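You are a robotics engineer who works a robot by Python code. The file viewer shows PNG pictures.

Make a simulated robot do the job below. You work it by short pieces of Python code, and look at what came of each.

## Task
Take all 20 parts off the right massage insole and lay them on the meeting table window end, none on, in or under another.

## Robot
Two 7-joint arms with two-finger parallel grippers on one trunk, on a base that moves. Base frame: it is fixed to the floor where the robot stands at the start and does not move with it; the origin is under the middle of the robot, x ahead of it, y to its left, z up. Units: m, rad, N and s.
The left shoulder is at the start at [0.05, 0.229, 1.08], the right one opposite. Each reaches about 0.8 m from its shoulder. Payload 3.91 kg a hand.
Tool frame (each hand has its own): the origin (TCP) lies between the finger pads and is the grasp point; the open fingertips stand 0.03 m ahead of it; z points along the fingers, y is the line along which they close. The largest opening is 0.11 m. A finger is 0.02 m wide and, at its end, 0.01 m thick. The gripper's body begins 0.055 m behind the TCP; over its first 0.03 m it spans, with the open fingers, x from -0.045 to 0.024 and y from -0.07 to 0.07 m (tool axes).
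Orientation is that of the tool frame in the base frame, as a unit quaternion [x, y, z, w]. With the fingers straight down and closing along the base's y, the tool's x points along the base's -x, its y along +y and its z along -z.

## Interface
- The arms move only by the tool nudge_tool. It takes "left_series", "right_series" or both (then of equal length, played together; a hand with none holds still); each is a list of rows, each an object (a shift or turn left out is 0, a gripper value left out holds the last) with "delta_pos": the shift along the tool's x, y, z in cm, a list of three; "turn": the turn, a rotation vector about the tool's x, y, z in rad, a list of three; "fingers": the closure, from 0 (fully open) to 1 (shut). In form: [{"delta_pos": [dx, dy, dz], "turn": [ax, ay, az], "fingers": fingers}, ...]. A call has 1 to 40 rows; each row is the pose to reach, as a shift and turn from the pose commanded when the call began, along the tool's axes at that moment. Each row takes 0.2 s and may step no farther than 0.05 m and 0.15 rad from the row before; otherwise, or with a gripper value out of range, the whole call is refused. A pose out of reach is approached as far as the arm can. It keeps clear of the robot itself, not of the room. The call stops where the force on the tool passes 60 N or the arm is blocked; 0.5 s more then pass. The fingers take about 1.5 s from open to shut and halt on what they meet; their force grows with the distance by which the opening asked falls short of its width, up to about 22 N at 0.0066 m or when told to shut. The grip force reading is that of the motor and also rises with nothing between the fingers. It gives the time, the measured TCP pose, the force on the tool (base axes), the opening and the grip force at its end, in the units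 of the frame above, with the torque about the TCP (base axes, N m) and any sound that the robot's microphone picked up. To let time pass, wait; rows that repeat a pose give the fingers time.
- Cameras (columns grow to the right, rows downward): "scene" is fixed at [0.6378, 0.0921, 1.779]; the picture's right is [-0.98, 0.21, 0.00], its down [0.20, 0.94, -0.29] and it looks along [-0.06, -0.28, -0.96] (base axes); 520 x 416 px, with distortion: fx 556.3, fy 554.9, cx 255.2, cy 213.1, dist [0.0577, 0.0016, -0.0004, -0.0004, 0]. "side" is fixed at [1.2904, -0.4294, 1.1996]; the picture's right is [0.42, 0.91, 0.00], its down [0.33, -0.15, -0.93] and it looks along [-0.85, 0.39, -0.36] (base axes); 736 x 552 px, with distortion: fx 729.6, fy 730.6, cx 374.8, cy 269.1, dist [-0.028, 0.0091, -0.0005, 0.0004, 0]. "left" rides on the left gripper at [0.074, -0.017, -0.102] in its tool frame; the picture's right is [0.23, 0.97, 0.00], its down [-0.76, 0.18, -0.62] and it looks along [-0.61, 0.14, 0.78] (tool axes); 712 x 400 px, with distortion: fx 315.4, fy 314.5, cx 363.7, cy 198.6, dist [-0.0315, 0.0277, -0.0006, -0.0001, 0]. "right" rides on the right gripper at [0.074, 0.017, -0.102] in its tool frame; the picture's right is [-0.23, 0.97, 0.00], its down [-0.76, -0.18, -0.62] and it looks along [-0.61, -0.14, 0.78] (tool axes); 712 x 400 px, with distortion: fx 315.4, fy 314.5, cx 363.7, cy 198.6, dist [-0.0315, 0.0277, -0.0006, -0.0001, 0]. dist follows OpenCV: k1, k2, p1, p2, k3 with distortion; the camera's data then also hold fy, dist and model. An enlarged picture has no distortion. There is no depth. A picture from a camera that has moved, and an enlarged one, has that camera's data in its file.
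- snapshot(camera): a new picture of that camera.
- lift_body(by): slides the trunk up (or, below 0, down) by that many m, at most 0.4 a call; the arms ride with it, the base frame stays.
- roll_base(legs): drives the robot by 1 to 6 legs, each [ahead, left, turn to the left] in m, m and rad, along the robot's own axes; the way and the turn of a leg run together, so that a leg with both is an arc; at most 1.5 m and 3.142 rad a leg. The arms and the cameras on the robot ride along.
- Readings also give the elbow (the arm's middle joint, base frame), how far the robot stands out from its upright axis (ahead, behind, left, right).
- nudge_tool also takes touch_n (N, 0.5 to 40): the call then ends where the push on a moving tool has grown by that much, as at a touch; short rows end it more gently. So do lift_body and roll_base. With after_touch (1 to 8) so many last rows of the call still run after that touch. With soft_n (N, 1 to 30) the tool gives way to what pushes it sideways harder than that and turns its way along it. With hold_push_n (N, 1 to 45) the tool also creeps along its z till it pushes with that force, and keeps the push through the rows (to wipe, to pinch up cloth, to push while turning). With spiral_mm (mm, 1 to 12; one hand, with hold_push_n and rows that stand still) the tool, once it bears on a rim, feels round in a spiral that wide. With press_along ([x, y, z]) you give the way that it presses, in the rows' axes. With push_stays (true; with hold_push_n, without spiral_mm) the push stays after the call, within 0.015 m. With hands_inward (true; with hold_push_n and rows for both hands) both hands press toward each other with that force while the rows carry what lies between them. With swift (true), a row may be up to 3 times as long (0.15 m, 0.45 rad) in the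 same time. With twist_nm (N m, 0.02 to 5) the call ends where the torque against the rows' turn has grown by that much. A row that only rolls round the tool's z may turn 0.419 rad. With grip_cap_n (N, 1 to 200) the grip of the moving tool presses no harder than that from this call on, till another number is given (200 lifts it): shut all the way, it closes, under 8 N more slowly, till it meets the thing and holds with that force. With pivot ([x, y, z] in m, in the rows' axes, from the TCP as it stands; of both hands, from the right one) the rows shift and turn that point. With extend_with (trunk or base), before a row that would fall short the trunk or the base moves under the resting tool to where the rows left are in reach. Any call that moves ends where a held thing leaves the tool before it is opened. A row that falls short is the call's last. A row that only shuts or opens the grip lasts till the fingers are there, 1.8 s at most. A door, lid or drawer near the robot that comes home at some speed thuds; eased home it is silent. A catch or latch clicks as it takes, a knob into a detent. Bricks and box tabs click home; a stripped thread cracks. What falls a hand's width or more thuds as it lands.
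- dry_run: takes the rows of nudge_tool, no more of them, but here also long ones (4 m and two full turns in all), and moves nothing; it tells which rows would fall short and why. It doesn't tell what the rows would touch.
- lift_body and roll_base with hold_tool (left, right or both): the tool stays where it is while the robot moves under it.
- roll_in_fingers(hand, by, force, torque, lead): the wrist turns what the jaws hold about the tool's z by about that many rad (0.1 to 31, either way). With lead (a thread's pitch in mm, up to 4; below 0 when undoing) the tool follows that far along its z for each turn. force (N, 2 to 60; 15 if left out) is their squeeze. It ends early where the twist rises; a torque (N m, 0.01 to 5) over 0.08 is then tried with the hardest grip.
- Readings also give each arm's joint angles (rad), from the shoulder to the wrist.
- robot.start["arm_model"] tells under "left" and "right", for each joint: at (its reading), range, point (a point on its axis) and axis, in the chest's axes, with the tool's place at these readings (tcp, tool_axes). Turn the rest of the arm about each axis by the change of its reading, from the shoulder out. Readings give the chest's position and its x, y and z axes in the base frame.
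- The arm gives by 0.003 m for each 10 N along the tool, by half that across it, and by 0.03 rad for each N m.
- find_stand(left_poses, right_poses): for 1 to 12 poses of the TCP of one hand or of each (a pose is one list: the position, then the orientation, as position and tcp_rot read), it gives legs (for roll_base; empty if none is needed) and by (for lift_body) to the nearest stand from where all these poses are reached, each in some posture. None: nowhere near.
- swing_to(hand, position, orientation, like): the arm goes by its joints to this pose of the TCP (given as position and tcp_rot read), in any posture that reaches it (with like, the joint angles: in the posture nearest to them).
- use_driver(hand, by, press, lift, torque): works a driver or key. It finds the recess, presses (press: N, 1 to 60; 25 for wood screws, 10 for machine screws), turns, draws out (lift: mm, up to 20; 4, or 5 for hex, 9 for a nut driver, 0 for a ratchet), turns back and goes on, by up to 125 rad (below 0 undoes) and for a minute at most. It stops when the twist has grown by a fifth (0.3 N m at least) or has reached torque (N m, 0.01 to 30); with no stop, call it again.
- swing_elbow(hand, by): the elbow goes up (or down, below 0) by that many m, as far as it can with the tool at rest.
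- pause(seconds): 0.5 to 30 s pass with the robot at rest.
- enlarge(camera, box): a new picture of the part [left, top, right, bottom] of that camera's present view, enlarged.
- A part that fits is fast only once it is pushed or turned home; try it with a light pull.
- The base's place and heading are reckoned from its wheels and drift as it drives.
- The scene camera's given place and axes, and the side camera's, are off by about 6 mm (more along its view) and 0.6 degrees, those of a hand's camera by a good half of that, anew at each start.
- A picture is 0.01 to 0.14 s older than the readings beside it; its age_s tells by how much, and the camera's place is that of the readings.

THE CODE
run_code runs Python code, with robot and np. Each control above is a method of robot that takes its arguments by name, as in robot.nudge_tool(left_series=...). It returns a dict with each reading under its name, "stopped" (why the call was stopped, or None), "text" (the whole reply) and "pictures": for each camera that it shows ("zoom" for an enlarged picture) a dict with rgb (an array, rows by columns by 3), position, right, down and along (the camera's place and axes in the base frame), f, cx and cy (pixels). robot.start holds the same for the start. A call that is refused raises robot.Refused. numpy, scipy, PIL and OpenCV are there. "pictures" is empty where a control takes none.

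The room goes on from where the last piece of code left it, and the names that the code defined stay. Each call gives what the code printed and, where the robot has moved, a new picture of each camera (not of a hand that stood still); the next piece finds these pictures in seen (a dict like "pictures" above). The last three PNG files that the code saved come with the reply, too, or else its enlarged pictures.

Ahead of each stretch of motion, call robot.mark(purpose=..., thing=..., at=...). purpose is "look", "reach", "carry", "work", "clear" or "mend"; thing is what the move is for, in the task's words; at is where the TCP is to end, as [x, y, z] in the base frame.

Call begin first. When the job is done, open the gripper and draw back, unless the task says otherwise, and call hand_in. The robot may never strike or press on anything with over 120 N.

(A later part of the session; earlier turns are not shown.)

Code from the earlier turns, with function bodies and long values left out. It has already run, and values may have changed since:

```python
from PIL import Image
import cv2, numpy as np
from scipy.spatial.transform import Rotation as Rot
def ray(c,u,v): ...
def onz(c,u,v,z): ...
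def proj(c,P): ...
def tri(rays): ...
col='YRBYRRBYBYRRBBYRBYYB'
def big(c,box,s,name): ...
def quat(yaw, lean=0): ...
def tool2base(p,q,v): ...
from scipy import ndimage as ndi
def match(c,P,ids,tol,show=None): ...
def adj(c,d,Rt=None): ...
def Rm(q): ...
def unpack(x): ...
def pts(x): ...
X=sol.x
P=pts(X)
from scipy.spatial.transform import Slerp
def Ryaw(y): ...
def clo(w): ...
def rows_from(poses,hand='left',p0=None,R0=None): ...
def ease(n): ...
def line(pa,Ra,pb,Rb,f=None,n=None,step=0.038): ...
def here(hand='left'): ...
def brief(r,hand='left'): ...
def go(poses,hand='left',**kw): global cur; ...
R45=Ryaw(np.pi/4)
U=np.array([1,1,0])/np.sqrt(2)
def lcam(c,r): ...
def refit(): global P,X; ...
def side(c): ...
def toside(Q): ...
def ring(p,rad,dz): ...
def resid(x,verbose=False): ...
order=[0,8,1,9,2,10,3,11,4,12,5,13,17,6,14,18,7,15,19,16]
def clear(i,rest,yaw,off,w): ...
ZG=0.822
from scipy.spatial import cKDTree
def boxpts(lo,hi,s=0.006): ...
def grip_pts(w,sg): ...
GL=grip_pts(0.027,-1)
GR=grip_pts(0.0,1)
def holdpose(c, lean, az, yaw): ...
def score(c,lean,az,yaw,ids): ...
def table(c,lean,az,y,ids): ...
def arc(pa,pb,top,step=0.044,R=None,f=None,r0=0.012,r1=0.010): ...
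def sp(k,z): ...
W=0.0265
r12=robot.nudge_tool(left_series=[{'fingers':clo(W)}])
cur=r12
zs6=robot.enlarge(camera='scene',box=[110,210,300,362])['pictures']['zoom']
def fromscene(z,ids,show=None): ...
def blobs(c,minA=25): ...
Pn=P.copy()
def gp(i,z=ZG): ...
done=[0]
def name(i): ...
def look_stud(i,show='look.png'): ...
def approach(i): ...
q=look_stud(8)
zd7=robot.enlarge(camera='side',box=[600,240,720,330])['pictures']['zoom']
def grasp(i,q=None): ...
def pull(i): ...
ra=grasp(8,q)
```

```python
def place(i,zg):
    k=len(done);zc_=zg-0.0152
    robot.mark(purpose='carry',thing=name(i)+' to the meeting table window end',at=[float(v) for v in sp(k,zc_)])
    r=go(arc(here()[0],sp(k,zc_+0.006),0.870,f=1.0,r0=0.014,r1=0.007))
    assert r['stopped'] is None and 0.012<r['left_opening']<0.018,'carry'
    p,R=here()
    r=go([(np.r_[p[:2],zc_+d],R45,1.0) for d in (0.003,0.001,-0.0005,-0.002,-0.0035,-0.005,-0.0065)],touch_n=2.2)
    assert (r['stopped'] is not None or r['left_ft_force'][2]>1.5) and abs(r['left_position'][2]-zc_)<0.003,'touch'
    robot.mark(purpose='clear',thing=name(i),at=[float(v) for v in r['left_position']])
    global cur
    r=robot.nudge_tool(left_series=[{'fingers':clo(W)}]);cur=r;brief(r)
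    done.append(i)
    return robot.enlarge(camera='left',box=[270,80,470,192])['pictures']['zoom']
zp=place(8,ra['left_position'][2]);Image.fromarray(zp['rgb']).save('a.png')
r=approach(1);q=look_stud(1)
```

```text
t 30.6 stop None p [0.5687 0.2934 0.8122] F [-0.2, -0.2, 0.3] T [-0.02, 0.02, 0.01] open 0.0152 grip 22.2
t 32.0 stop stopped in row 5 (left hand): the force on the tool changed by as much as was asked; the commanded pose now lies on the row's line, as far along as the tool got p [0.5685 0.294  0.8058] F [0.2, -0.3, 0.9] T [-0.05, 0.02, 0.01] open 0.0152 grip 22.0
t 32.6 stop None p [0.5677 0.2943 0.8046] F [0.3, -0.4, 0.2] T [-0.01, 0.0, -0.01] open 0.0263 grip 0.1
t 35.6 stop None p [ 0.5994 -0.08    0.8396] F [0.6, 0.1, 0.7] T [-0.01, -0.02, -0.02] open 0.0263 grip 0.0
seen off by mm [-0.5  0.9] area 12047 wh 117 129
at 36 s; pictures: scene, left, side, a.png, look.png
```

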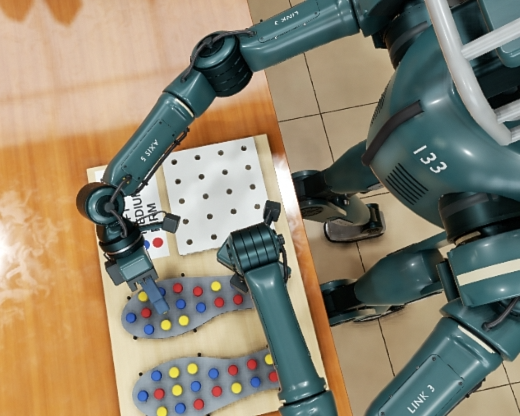

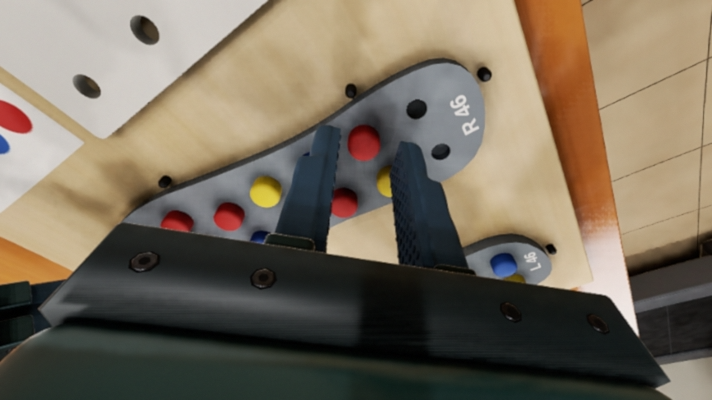

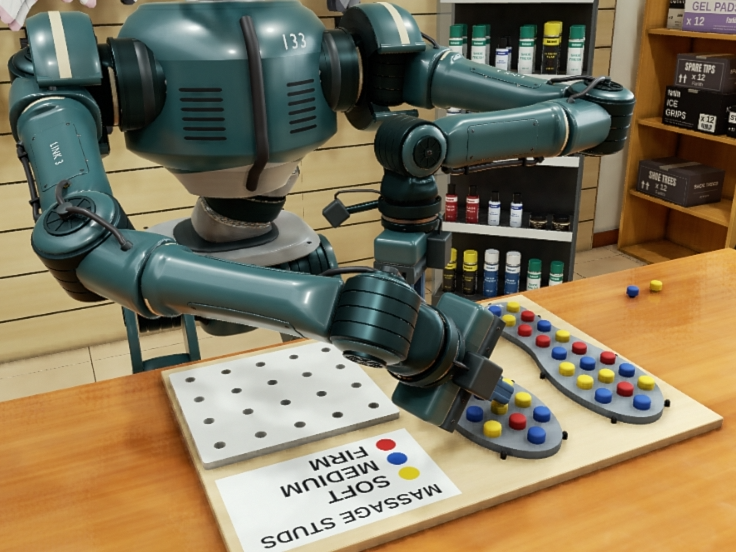

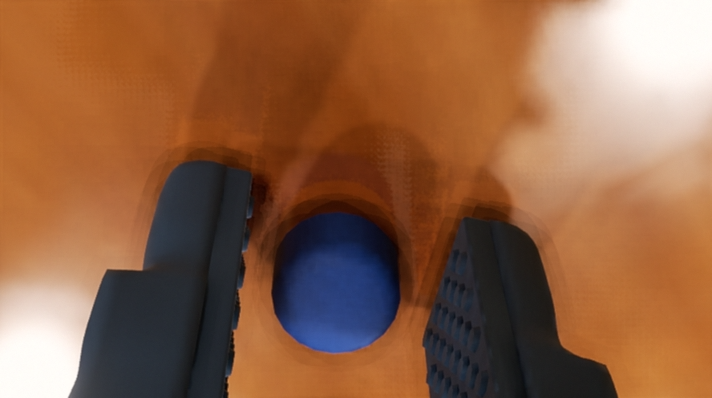

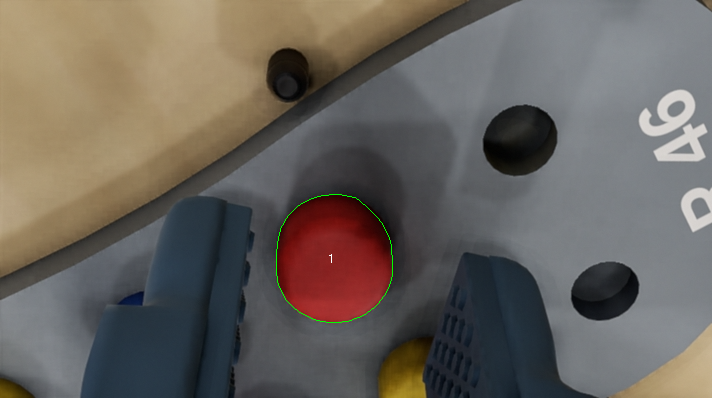

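```python
def held(i):
    z=robot.enlarge(camera='left',box=[270,80,470,192])['pictures']['zoom']
    B=[b for b in blobs(z,2000) if b['c']==col[i] and np.hypot(b['u']-345,b['v']-278)<25]
    return z,len(B)>0
strip=[]
def cycle(i,q,nxt):
    assert q is None or np.linalg.norm((q-Pn[i])[:2])<0.003,'off'
    ra=grasp(i,q)
    assert ra['stopped'] is None and 0.013<ra['left_opening']<0.018 and ra['left_ft_force'][2]<6,'grasp'
    rb=pull(i);z,ok=held(i)
    print('pop' in rb['text'],ok,'right',rb['right_position'],rb['right_ft_force'])
    assert rb['stopped'] is None and ok and rb['left_ft_force'][2]>-2.2 and 0.013<rb['left_opening']<0.018,'pull'
    zp=place(i,ra['left_position'][2])
    strip.append(np.hstack([cv2.resize(a['rgb'],(356,200)) for a in (z,zp)]))
    Image.fromarray(np.vstack(strip[-4:])).save('strip.png')
    if nxt is not None:
        r=approach(nxt);assert r['stopped'] is None,'approach'
        return look_stud(nxt)
q=cycle(1,q,9)
q=cycle(9,q,None)
p,R=here();p1=p+[0,0,0.013]
print(robot.dry_run(left_series=rows_from([(p1,R45,clo(W))]+arc(p1,gp(2,0.840),0.868,f=clo(W),r0=0.02)+[(gp(2),R45,clo(W))]))['text'])
```

```text
t 37.0 stop None p [ 0.6003 -0.0777  0.8234] F [-0.3, -0.6, -0.6] T [-0.03, -0.01, 0.03] open 0.0158 grip 21.9
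t 38.2 stop None p [ 0.6002 -0.0796  0.8413] F [0.0, -0.1, 0.4] T [-0.01, 0.03, 0.01] open 0.0157 grip 21.8
True True right [0.7699, -0.0782, 0.827] [-2.0, -2.4, 19.0]
t 40.9 stop None p [0.569  0.2493 0.8131] F [0.5, 0.2, 0.1] T [0.0, -0.01, 0.02] open 0.0157 grip 21.9
t 42.5 stop stopped in row 5 (left hand): the force on the tool changed by as much as was asked; the commanded pose now lies on the row's line, as far along as the tool got p [0.5698 0.2504 0.8072] F [0.5, 0.1, -0.8] T [0.02, 0.04, -0.02] open 0.0157 grip 22.4
t 43.0 stop None p [0.5698 0.2499 0.8073] F [0.0, 0.6, 0.0] T [0.03, 0.01, 0.02] open 0.0264 grip 0.0
t 45.8 stop None p [ 0.5997 -0.052   0.8393] F [0.7, 0.3, -0.2] T [0.03, -0.01, -0.03] open 0.0264 grip 0.1
seen off by mm [-0.3 -0.2] area 11967 wh 117 128
t 47.1 stop None p [ 0.6    -0.0495  0.8223] F [-1.5, 0.8, 1.1] T [-0.01, 0.05, -0.04] open 0.0156 grip 21.8
t 48.4 stop None p [ 0.6012 -0.0502  0.8391] F [-0.2, 0.1, -0.2] T [-0.01, -0.01, -0.03] open 0.0155 grip 22.4
True True right [0.77, -0.0781, 0.827] [-2.4, -4.8, 18.8]
t 50.8 stop None p [0.5699 0.203  0.8143] F [-0.5, 0.0, 0.2] T [0.02, 0.02, -0.01] open 0.0155 grip 22.2
t 52.2 stop stopped in row 4 (left hand): the force on the tool changed by as much as was asked; the commanded pose now lies on the row's line, as far along as the tool got p [0.5693 0.2035 0.8068] F [-0.2, -0.1, -0.2] T [-0.02, -0.04, 0.0] open 0.0155 grip 22.1
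t 52.7 stop None p [0.5689 0.2029 0.8071] F [-0.1, 0.8, 0.4] T [-0.02, 0.0, 0.02] open 0.0265 grip 0.1
every row is in reach
at 53 s; pictures: scene, left, side, look.png, strip.png
```

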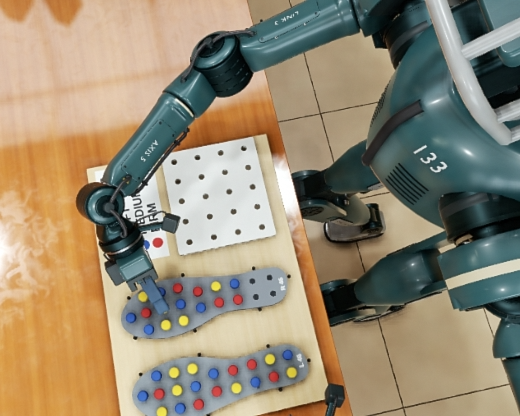

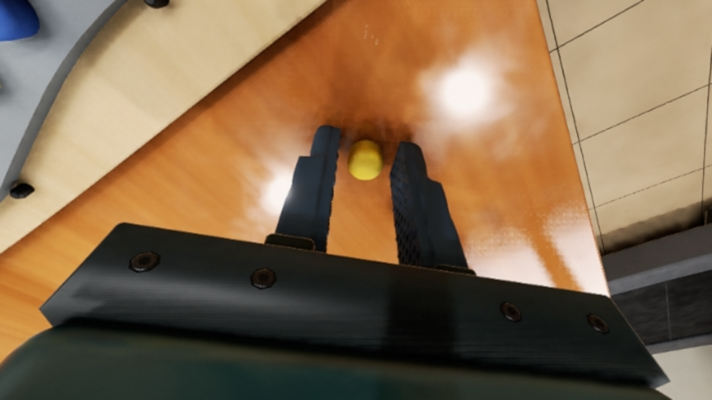

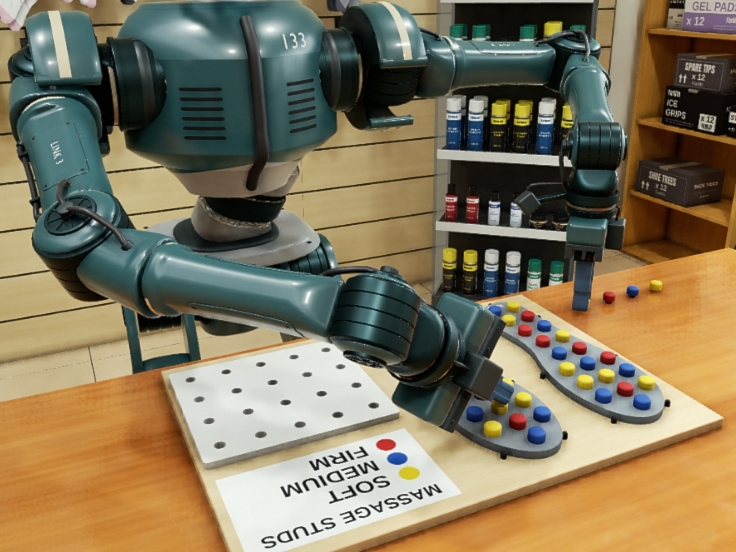

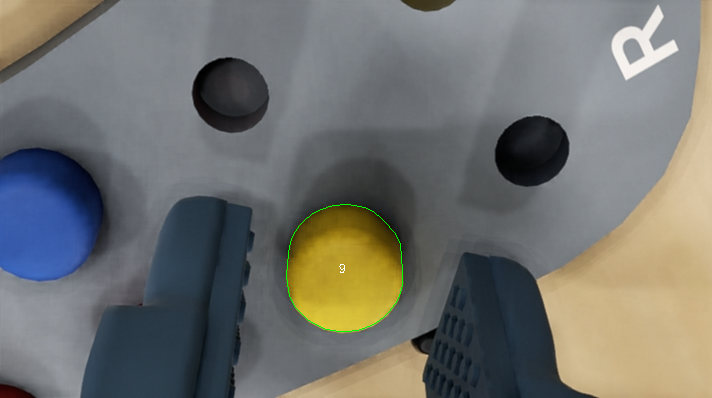

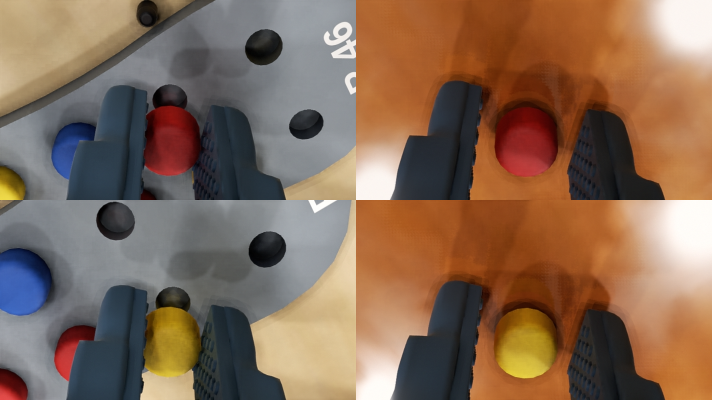

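```python
r=approach(2);assert r['stopped'] is None
q=look_stud(2)
zs_=robot.enlarge(camera='scene',box=[110,190,300,342])['pictures']['zoom'];Image.fromarray(zs_['rgb']).save('a.png')
q=cycle(2,q,10)
q=cycle(10,q,None)
```

```text
t 55.3 stop None p [ 0.6309 -0.083   0.8402] F [0.1, 0.0, 0.2] T [-0.04, -0.01, 0.05] open 0.0265 grip 0.1
seen off by mm [-0.8  1. ] area 11569 wh 114 127
t 57.0 stop None p [ 0.6341 -0.0784  0.8212] F [0.6, -0.2, 0.5] T [-0.03, -0.03, -0.02] open 0.0153 grip 21.8
t 58.3 stop None p [ 0.6341 -0.0798  0.8409] F [0.1, 1.0, 0.2] T [0.0, -0.03, 0.02] open 0.0153 grip 21.5
False True right [0.7701, -0.078, 0.827] [-2.5, -3.2, 19.9]
t 61.5 stop None p [0.6135 0.3417 0.8107] F [0.2, 0.1, -0.8] T [-0.02, -0.01, 0.02] open 0.0153 grip 21.8
t 62.7 stop stopped in row 4 (left hand): the force on the tool changed by as much as was asked; the commanded pose now lies on the row's line, as far along as the tool got p [0.6131 0.3398 0.806 ] F [0.3, 0.3, 0.0] T [-0.01, 0.0, 0.0] open 0.0153 grip 21.8
t 63.2 stop None p [0.6123 0.3411 0.8078] F [0.1, -0.2, -1.2] T [0.02, -0.01, -0.03] open 0.0265 grip 0.0
t 66.4 stop None p [ 0.6337 -0.0526  0.8397] F [-0.3, 0.4, -0.7] T [-0.02, 0.01, 0.02] open 0.0265 grip 0.0
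seen off by mm [-0.8  0.6] area 12078 wh 117 130
t 67.9 stop None p [ 0.6319 -0.0519  0.8216] F [-0.2, 1.5, -0.7] T [0.01, 0.05, 0.03] open 0.0153 grip 22.0
t 69.1 stop None p [ 0.6301 -0.0517  0.8387] F [0.0, -0.5, 0.0] T [-0.02, -0.01, 0.0] open 0.0152 grip 22.4
True True right [0.7685, -0.0789, 0.8278] [-1.2, -3.2, 19.6]
t 71.8 stop None p [0.614  0.2921 0.8123] F [0.1, -0.5, 0.4] T [0.0, -0.03, 0.01] open 0.0152 grip 22.0
t 73.6 stop stopped in row 6 (left hand): the force on the tool changed by as much as was asked; the commanded pose now lies on the row's line, as far along as the tool got p [0.6138 0.2937 0.8062] F [-0.2, -0.3, 1.2] T [-0.01, 0.0, 0.01] open 0.0152 grip 21.4
t 74.3 stop None p [0.6148 0.2951 0.8068] F [-0.1, 0.4, 0.3] T [-0.03, -0.04, 0.03] open 0.0264 grip 0.0
at 74 s; pictures: scene, left, side, a.png, look.png, strip.png
```

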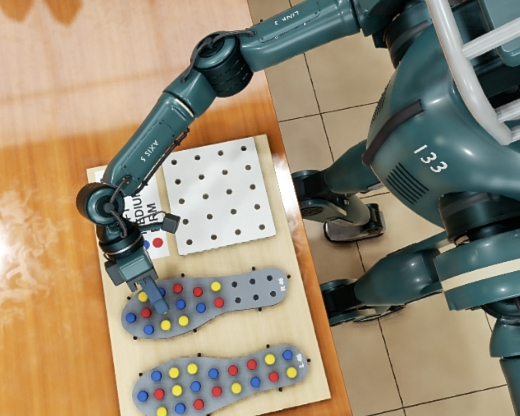

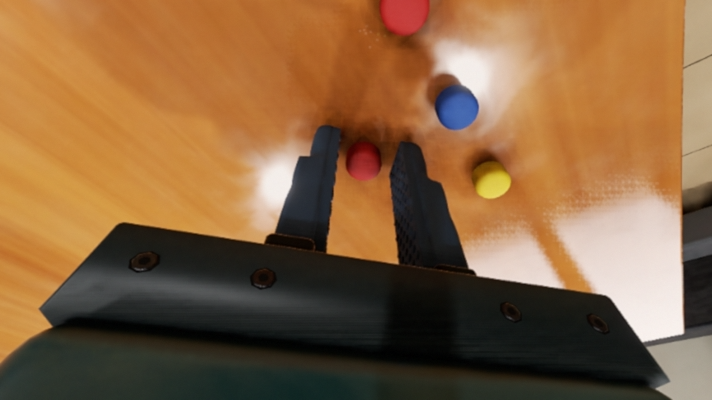

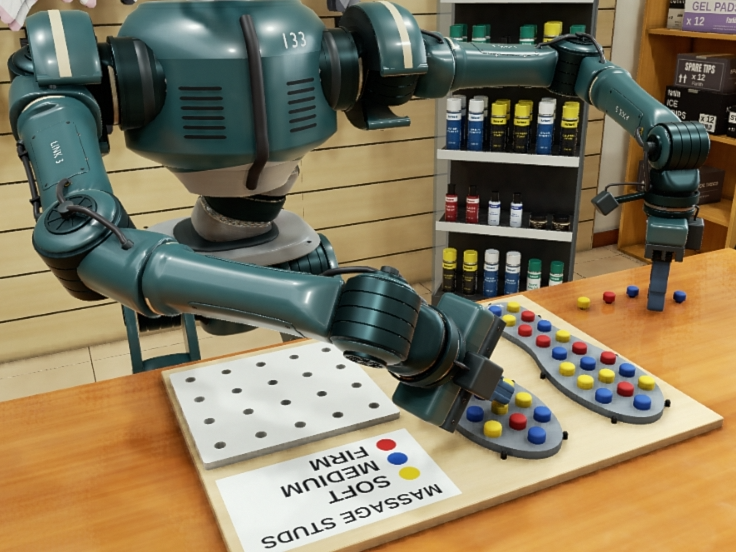

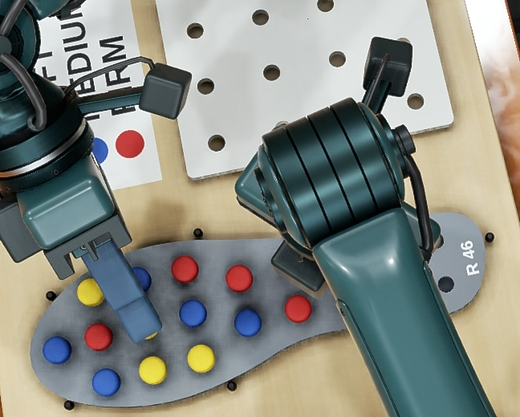

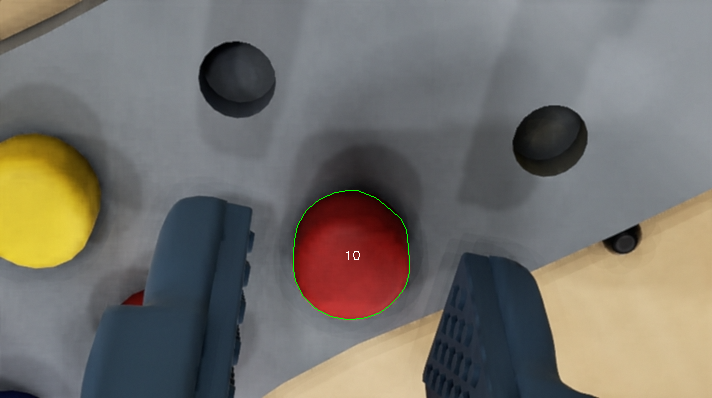

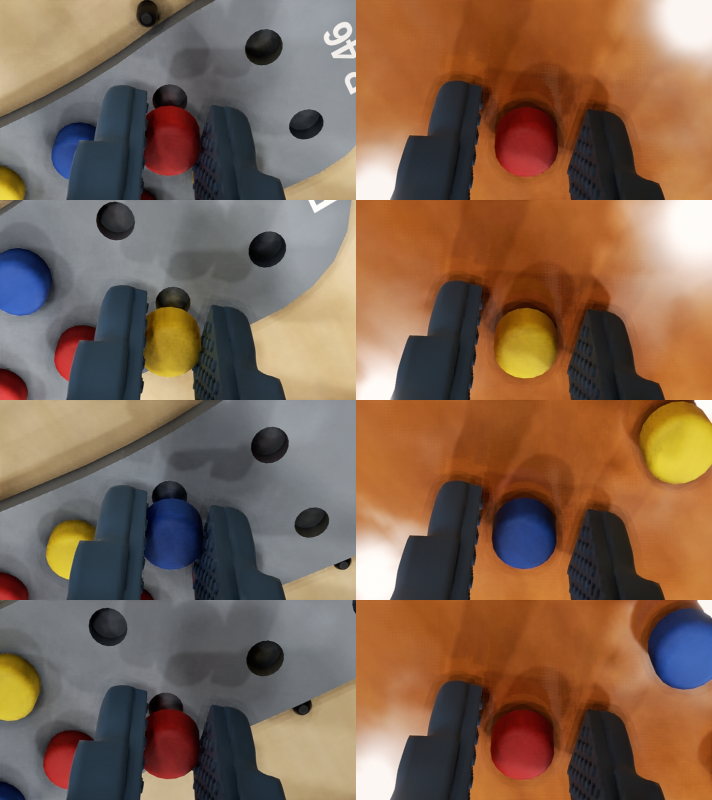

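```python
zs7=robot.enlarge(camera='scene',box=[110,210,300,362])['pictures']['zoom']
for i,(q_,A) in fromscene(zs7,[j for j in range(20) if j not in done]).items(): print(i,((q_-P[i])[:2]*1e3).round(1),A)
zd8=robot.enlarge(camera='side',box=[370,300,590,465])['pictures']['zoom']
zr8=robot.enlarge(camera='right',box=[160,0,480,260])['pictures']['zoom']
brief(cur,'right')
```

```text
3 [1.1 1.7] 564
4 [1.2 1.6] 605
5 [1.3 1.7] 617
6 [-2.5  0.5] 287
7 [2.2 2.1] 503
11 [1.  1.4] 602
12 [0.7 1.3] 597
13 [0.8 1.5] 600
15 [1.  1.7] 632
16 [0.7 1.8] 622
17 [0.8 1.6] 591
18 [0.7 1.5] 607
19 [0.8 1.7] 626
t 74.3 stop None p [ 0.7686 -0.0788  0.8278] F [-1.6, -3.0, 19.3] T [0.24, 0.2, 0.05] open 0.0 grip 17.1
at 74 s; pictures: 125_zoom.png, 126_zoom.png, 127_zoom.png
```

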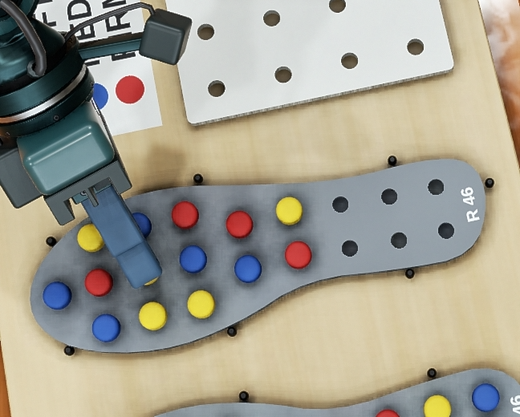

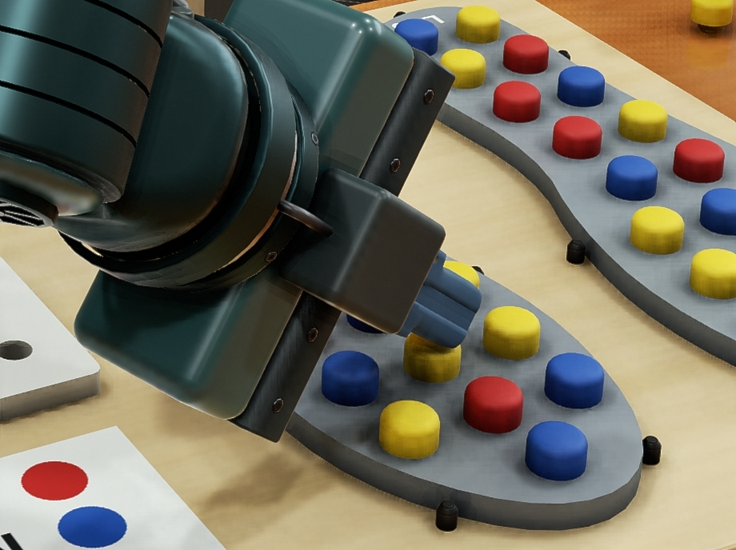

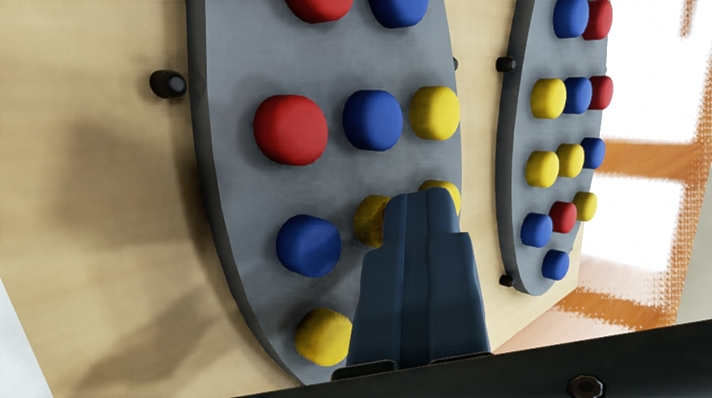

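```python
Pn=P.copy();Pn[:,0]+=0.0004;Pn[:,1]+=0.0015
for x_ in (0.595,0.603):
  for lean in (50,55):
    for az in (-140,-150,-160):
        c=[x_,-0.0615,0.790];p_,R_=holdpose(c,np.radians(lean),np.radians(az),np.radians(az+90))
        print(x_,lean,az,(p_+R_.apply([0,0,-0.19])).round(2),table(c,lean,az,0,[3,11,4,12]),round(score(c,np.radians(lean),np.radians(az),np.radians(az+90),[3])[1],3),
          robot.dry_run(right_series=rows_from([(p_,R_,1.0)],'right'))['text'][:200])
```

```text
0.595 50 -140 [ 0.47 -0.17  0.94] [25, 15, 52, 37] 0.803 every row is in reach
0.595 50 -150 [ 0.45 -0.14  0.94] [25, 20, 55, 41] 0.803 every row is in reach
0.595 50 -160 [ 0.44 -0.12  0.94] [25, 24, 56, 46] 0.803 every row is in reach
0.595 55 -140 [ 0.46 -0.17  0.92] [32, 16, 59, 39] 0.795 every row is in reach
0.595 55 -150 [ 0.44 -0.15  0.92] [31, 23, 62, 45] 0.795 every row is in reach
0.595 55 -160 [ 0.43 -0.12  0.92] [32, 29, 63, 52] 0.795 every row is in reach
0.603 50 -140 [ 0.48 -0.17  0.94] [19, 10, 46, 32] 0.803 every row is in reach
0.603 50 -150 [ 0.46 -0.14  0.94] [18, 15, 48, 36] 0.803 every row is in reach
0.603 50 -160 [ 0.45 -0.12  0.94] [17, 19, 49, 40] 0.803 every row is in reach
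0.603 55 -140 [ 0.47 -0.17  0.92] [25, 11, 53, 33] 0.795 every row is in reach
0.603 55 -150 [ 0.45 -0.15  0.92] [25, 18, 54, 39] 0.795 every row is in reach
0.603 55 -160 [ 0.44 -0.12  0.92] [25, 24, 55, 45] 0.795 every row is in reach
at 74 s; pictures: scene, side
```

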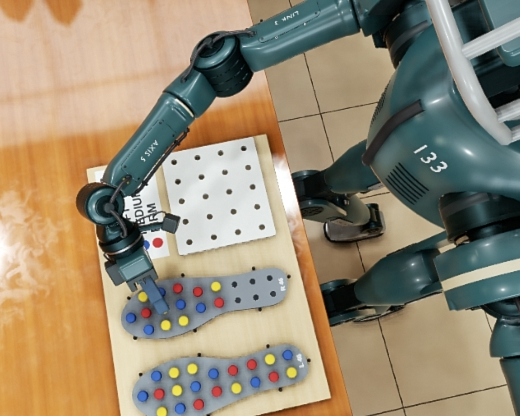

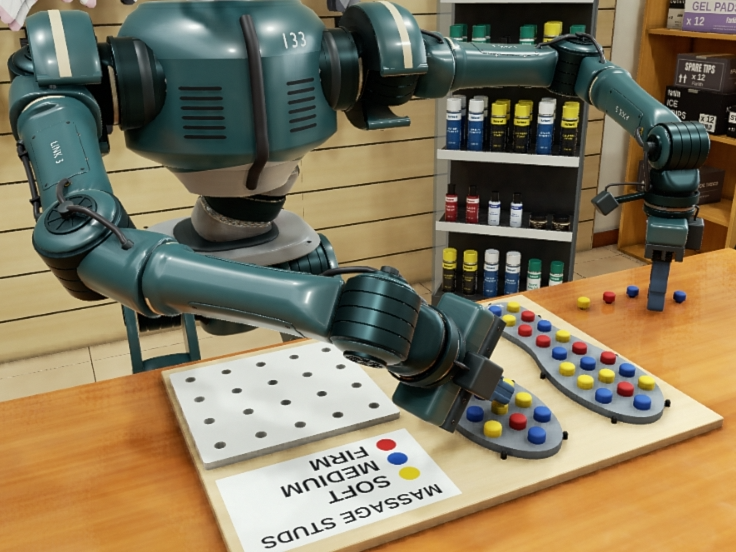

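```python
cB=np.array([0.603,-0.0615,0.7902]);pB,RB=holdpose(cB,np.radians(52),np.radians(-152),np.radians(-62))
pr,Rr=here('right')
n=14;sl=Slerp([0,1],Rot.concatenate([Rr,RB]))
pathR=[(pr+[0,0,0.008],Rr,1.0),(pr+[0,0,0.022],Rr,1.0)]
a0=pr+[0,0,0.03];a1=pB+[0,0,0.021]
for s in ease(n):
    pathR.append((a0+(a1-a0)*s+[0,0,0.018*np.sin(np.pi*s)],sl(min(s,1)),1.0))
p,R=here();p1=p+[0,0,0.013]
pathL=[(p1,R45,clo(W))]+arc(p1,gp(3,0.842),0.868,f=clo(W),r0=0.02,step=0.036)
print(len(pathL),len(pathR))
while len(pathL)<len(pathR): pathL.insert(0,(p+(pathL[0][0]-p)*0.5,R45,clo(W)))
while len(pathR)<len(pathL): pathR.append(pathR[-1])
for (a,Ra,_),(b,Rb,_) in zip(pathL,pathR):
    A=b+Rb.apply(GR);print(a.round(3),b.round(3),'gap',round(cKDTree(A).query(a+Ra.apply(GL))[0].min(),3),'low',A[:,2].min().round(3))
print(robot.dry_run(left_series=rows_from(pathL),right_series=rows_from(pathR,'right'))['text'])
print(robot.dry_run(left_series=rows_from([(gp(3,0.86),R45,None),(gp(3),R45,None),(gp(11),R45,None)]),right_series=rows_from([(pB,RB,None)]*3,'right'))['text'])
```

```text
15 16
[0.615 0.295 0.813] [ 0.769 -0.079  0.836] gap 0.307 low 0.809
[0.615 0.295 0.82 ] [ 0.769 -0.079  0.85 ] gap 0.306 low 0.823
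[0.615 0.294 0.839] [ 0.761 -0.078  0.859] gap 0.303 low 0.833
[0.617 0.275 0.861] [ 0.751 -0.078  0.861] gap 0.285 low 0.835
[0.622 0.242 0.866] [ 0.739 -0.077  0.863] gap 0.248 low 0.837
[0.627 0.208 0.868] [ 0.725 -0.077  0.865] gap 0.211 low 0.839
[0.631 0.174 0.868] [ 0.71  -0.076  0.867] gap 0.174 low 0.84
[0.636 0.139 0.868] [ 0.694 -0.075  0.867] gap 0.131 low 0.84
[0.64  0.105 0.868] [ 0.678 -0.074  0.866] gap 0.087 low 0.839
[0.645 0.071 0.868] [ 0.662 -0.073  0.863] gap 0.052 low 0.837
[0.65  0.037 0.868] [ 0.646 -0.073  0.859] gap 0.013 low 0.833
[0.654 0.003 0.868] [ 0.631 -0.072  0.855] gap 0.001 low 0.828
[ 0.659 -0.031  0.867] [ 0.618 -0.071  0.85 ] gap 0.001 low 0.823
[ 0.663 -0.065  0.864] [ 0.606 -0.071  0.845] gap 0.007 low 0.819
[ 0.665 -0.081  0.852] [ 0.595 -0.07   0.841] gap 0.016 low 0.814
[ 0.666 -0.082  0.842] [ 0.588 -0.07   0.838] gap 0.022 low 0.811
every row is in reach
every row is in reach
at 74 s; pictures: scene, side
```

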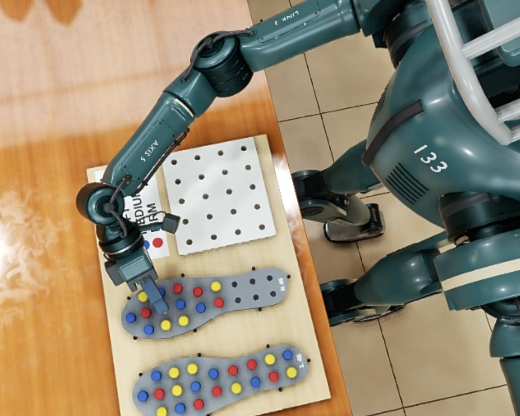

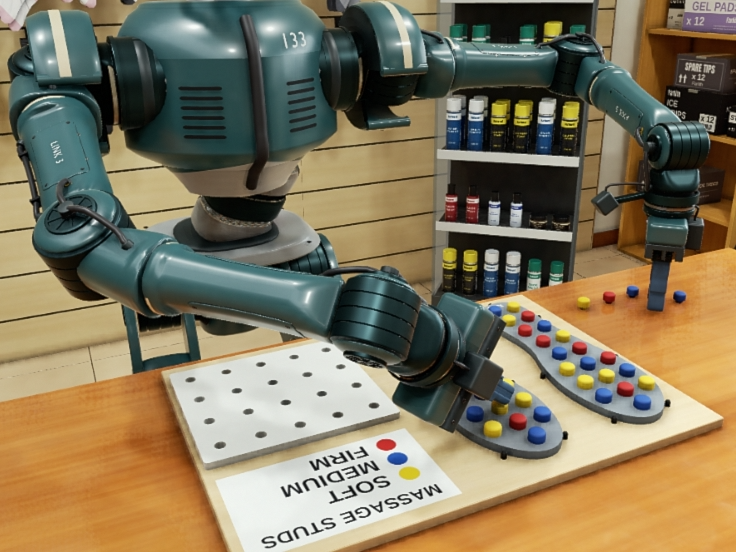

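```python
TB=cKDTree(pB+RB.apply(GR))
def gap(path,T=None): 
    T=TB if T is None else T
    return np.round([T.query(a+Ra.apply(GL))[0].min()*1e3 for a,Ra,_ in path]).astype(int)
wait=np.array([0.675,0.11,0.868])
print('in 3',gap(arc(wait,gp(3,0.84),0.868)))
for i,k in ((3,6),(11,7),(4,8),(12,9)):
    print(i,k,gap(arc(gp(i,0.84),sp(k,0.813),0.870))[:7],gap(arc(sp(k-1,0.82),gp(i,0.84),0.868))[-7:])
for i,k in ((3,8),(11,9),(3,12),(11,13)):
    print(i,k,gap(arc(gp(i,0.84),sp(k,0.813),0.870))[:7])
pathL=[(p+[0,0,0.005],R45,clo(W)),(p+[0,0,0.013],R45,clo(W))]
seg=arc(p+[0,0,0.013],wait,0.868,f=clo(W),r0=0.014,r1=0.006,step=0.0155);print(len(seg))
pathL+=seg
while len(pathL)<len(pathR): pathL.append(pathL[-1])
print(len(pathL),len(pathR),np.array([a for a,_,_ in pathL]).round(3))
```

```text
in 3 [90 78 62 49 37 33 22 22]
3 6 [ 22  34  34  43  56  73 103] [70 53 41 32 32 22 22]
11 7 [ 27  32  40  48  61  80 105] [91 66 50 40 31 27 23]
4 8 [ 52  61  55  65  76  96 120] [71 58 52 48 57 52 52]
12 9 [ 51  55  63  73  91 115 147] [110  88  71  60  53  50  45]
3 8 [ 23  36  38  51  66  85 113]
11 9 [ 28  35  47  61  80 107 142]
3 12 [ 23  37  41  57  72  96 124]
11 13 [ 28  36  51  67  90 119 154]
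16
18 16 [[0.615 0.295 0.812]
 [0.615 0.295 0.82 ]
 [0.615 0.295 0.833]
 [0.615 0.294 0.848]
 [0.618 0.286 0.861]
 [0.622 0.273 0.866]
 [0.627 0.259 0.867]
 [0.631 0.244 0.868]
 [0.636 0.23  0.868]
 [0.641 0.216 0.868]
 [0.645 0.201 0.868]
 [0.65  0.187 0.868]
 [0.655 0.173 0.868]
 [0.659 0.158 0.868]
 [0.664 0.144 0.868]
 [0.669 0.13  0.868]
 [0.673 0.116 0.868]
 [0.675 0.11  0.868]]
at 74 s; pictures: none, as the robot has not moved
```

```python
seg=arc(p+[0,0,0.013],wait,0.868,f=clo(W),r0=0.014,r1=0.006,step=0.018)
pathL=[(p+[0,0,0.005],R45,clo(W)),(p+[0,0,0.013],R45,clo(W))]+seg
print(len(pathL),len(pathR))
while len(pathL)<len(pathR): pathL.append(pathL[-1])
assert len(pathL)==len(pathR)
robot.mark(purpose='reach',thing='heel of the right massage insole, to hold it down',at=[float(v) for v in pB])
r=robot.nudge_tool(left_series=rows_from(pathL),right_series=rows_from(pathR,'right'));cur=r
brief(r);brief(r,'right');print(r['right_joint angles'],r['right_elbow'],r['chest position'],pB)
zs8=robot.enlarge(camera='scene',box=[150,190,340,342])['pictures']['zoom']
```

```text
16 16
t 78.6 stop None p [0.6744 0.1078 0.8669] F [0.5, -0.5, 0.2] T [0.02, 0.02, 0.02] open 0.0264 grip 0.0
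t 78.6 stop None p [ 0.5883 -0.069   0.8257] F [-0.2, 0.3, -0.4] T [-0.02, 0.0, 0.0] open 0.0 grip 17.5
[1.297, 0.012, -1.868, 2.058, -2.859, 1.543, 0.112] [0.5912, -0.4027, 0.9907] [0.2455, -0.1868, 1.0773] [ 0.5875628  -0.0697081   0.81654995]
at 79 s; pictures: scene, right, left, side, 145_zoom.png
```

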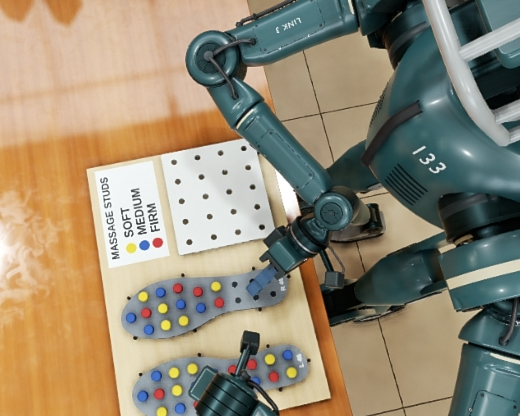

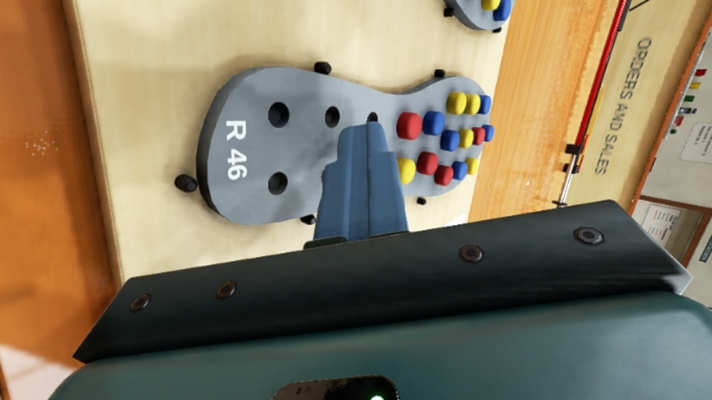

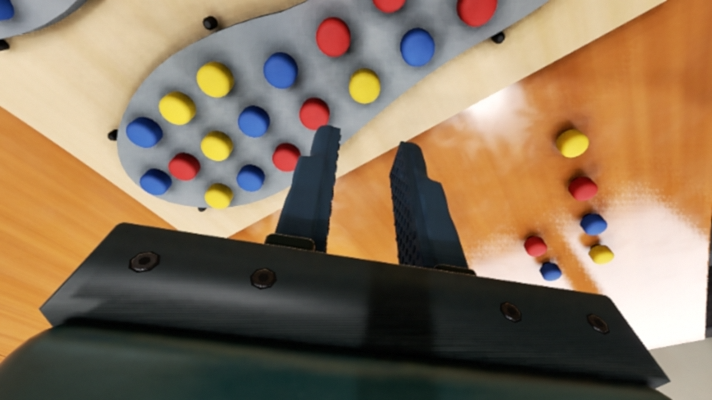

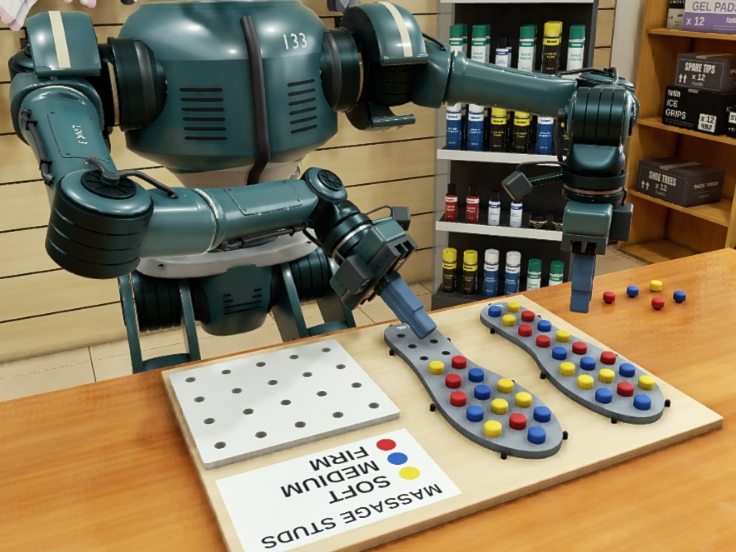

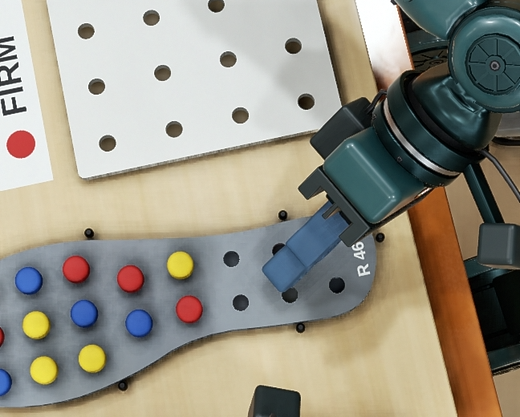

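```python
print(robot.dry_run(right_series=rows_from([(pB-[0,0,z],RB,1.0) for z in (0,0.01,0.025)],'right'))['text'])
robot.mark(purpose='work',thing='right massage insole, hold it down',at=[float(v) for v in pB])
r=go([(pB+[0,0,z],RB,1.0) for z in (0.005,0.002,0,-0.002,-0.004,-0.006)],'right',touch_n=3)
assert r['stopped'] is not None or r['right_ft_force'][2]>2
dn=[float(v) for v in here('right')[1].inv().apply([0,0,-1])]
r=robot.nudge_tool(right_series=[{'fingers':1.0}]*7,hold_push_n=28,press_along=dn,push_stays=True);cur=r
print(r['text'])
zd9=robot.enlarge(camera='side',box=[320,230,520,380])['pictures']['zoom']
zs9=robot.enlarge(camera='scene',box=[110,210,300,362])['pictures']['zoom']
for i,(q_,A) in fromscene(zs9,[j for j in range(20) if j not in done]).items(): print(i,((q_-P[i])[:2]*1e3).round(1),A)
```

```text
every row is in reach
t 80.1 stop stopped in row 5 (right hand): the force on the tool changed by as much as was asked; the commanded pose now lies on the row's line, as far along as the tool got p [ 0.5875 -0.0705  0.8171] F [-0.4, 0.8, 0.1] T [0.01, 0.01, 0.0] open 0.0 grip 17.1
time: 81.6
left_position: [0.6727, 0.1085, 0.8689]
left_tcp_rot: [-0.383, 0.924, 0.0, 0.001]
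left_ft_force: [0.2, -0.4, -0.3]
left_mean force: [-0.02, 0.01, 0.1]
left_wrist_torque: [0.05, -0.02, -0.02]
left_opening: 0.0264
left_gripper_force: 0.1
left_joint angles: [1.189, 1.079, -1.168, 1.908, -1.719, 1.689, -1.567]
left_elbow: [0.4496, 0.3039, 1.0218]
right_position: [0.5871, -0.0691, 0.8162]
right_tcp_rot: [0.463, 0.763, 0.387, 0.232]
right_ft_force: [-2.0, -4.5, 27.8]
right_mean force: [-1.46, -3.99, 22.23]
right_still pressing with: 28
right_wrist_torque: [0.08, -0.42, -0.01]
right_opening: 0.0
right_gripper_force: 17.4
right_joint angles: [1.335, -0.007, -1.951, 2.049, -2.896, 1.511, 0.225]
right_elbow: [0.5919, -0.3954, 0.9986]
right joints allow a turn about the tool's z of: [2.793, -3.84]
trunk travel left (down, up): [-0.299, 0.204]
robot x, y, heading: [0.2448, -0.1858, -0.004]
stands out: [0.484, 0.295, 0.562, 0.295]
chest position: [0.2435, -0.1874, 1.0785]
chest axes: [[1.0, -0.0021, 0.0018], [0.0021, 1.0, 0.001], [-0.0018, -0.001, 1.0]]
3 [0.9 1.9] 565
4 [1.1 1.7] 607
5 [1.1 1.8] 602
6 [1.  1.8] 592
7 [1. 2.] 570
11 [1.  1.6] 599
12 [0.6 1.4] 590
13 [0.8 1.7] 598
14 [0.7 1.9] 579
15 [1.  1.8] 621
16 [0.7 1.8] 621
17 [0.7 1.9] 588
18 [0.6 1.9] 588
19 [0.8 1.7] 620
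at 82 s; pictures: scene, right, side, 150_zoom.png, 151_zoom.png
```

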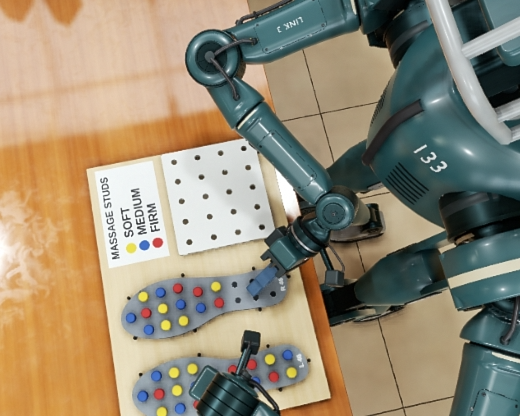

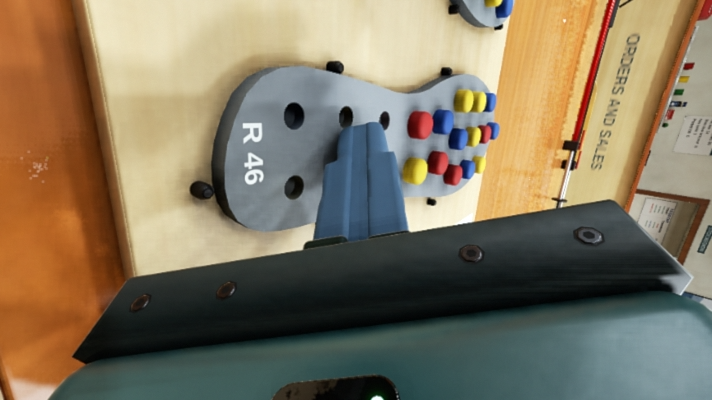

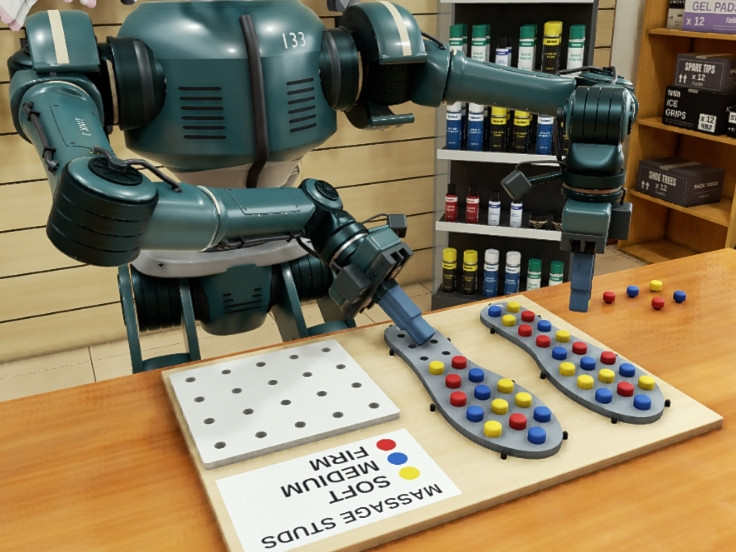

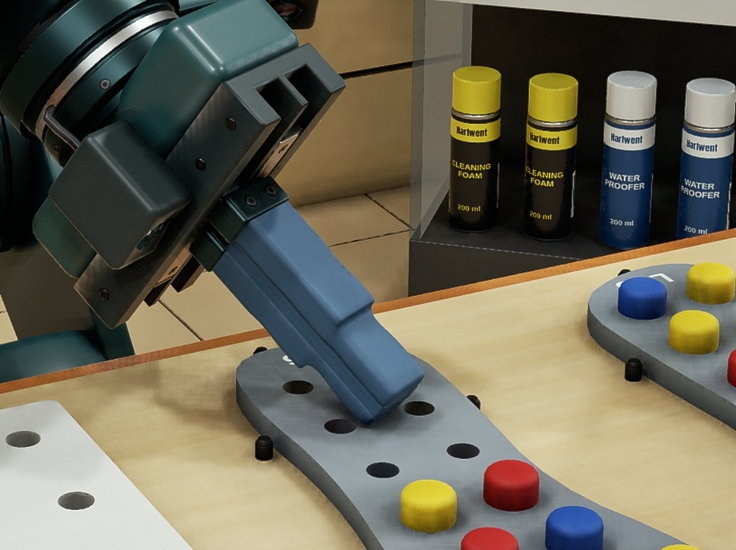

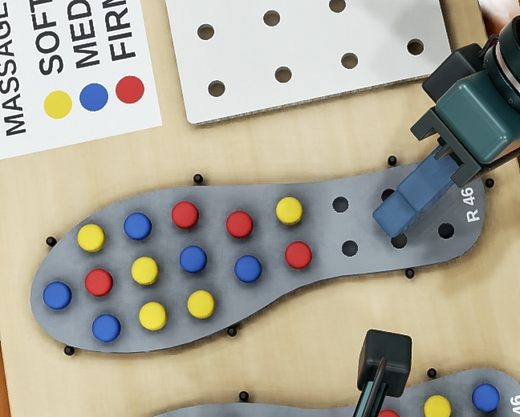

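```python
Pn=P.copy();Pn[:,0]+=0.0003;Pn[:,1]+=0.0018
pr,Rr=here('right');TB=cKDTree(pr+Rr.apply(GR))
p,R=here();e=gp(3,0.840)
pts_=[p+(np.r_[e[:2],0.866]-p)*s for s in (0.08,0.24,0.44,0.64,0.82)]+[np.r_[e[0]+0.0005,e[1]+0.012,0.862],np.r_[e[0],e[1]+0.002,0.850],e]
path=[(a,R45,clo(W)) for a in pts_]
print(gap(path+[(gp(3),R45,0),(gp(11),R45,0)]))
robot.mark(purpose='reach',thing=name(3)+' on the right massage insole',at=[float(v) for v in gp(3)])
r=go(path);brief(r,'right');q=look_stud(3)
zd9=robot.enlarge(camera='side',box=[300,150,560,390])['pictures']['zoom'];Image.fromarray(zd9['rgb']).save('a.png')
```

```text
[88 72 57 46 40 34 26 24 24 18]
t 84.2 stop None p [ 0.6662 -0.0815  0.8368] F [-0.2, -0.9, -0.5] T [0.03, 0.01, -0.01] open 0.0264 grip 0.0
t 84.2 stop None p [ 0.5871 -0.069   0.8163] F [-1.6, -5.6, 27.1] T [0.09, -0.46, -0.07] open 0.0 grip 17.1
seen off by mm [ 1.  -0.7] area 12494 wh 120 131
at 84 s; pictures: scene, left, side, look.png, a.png
```

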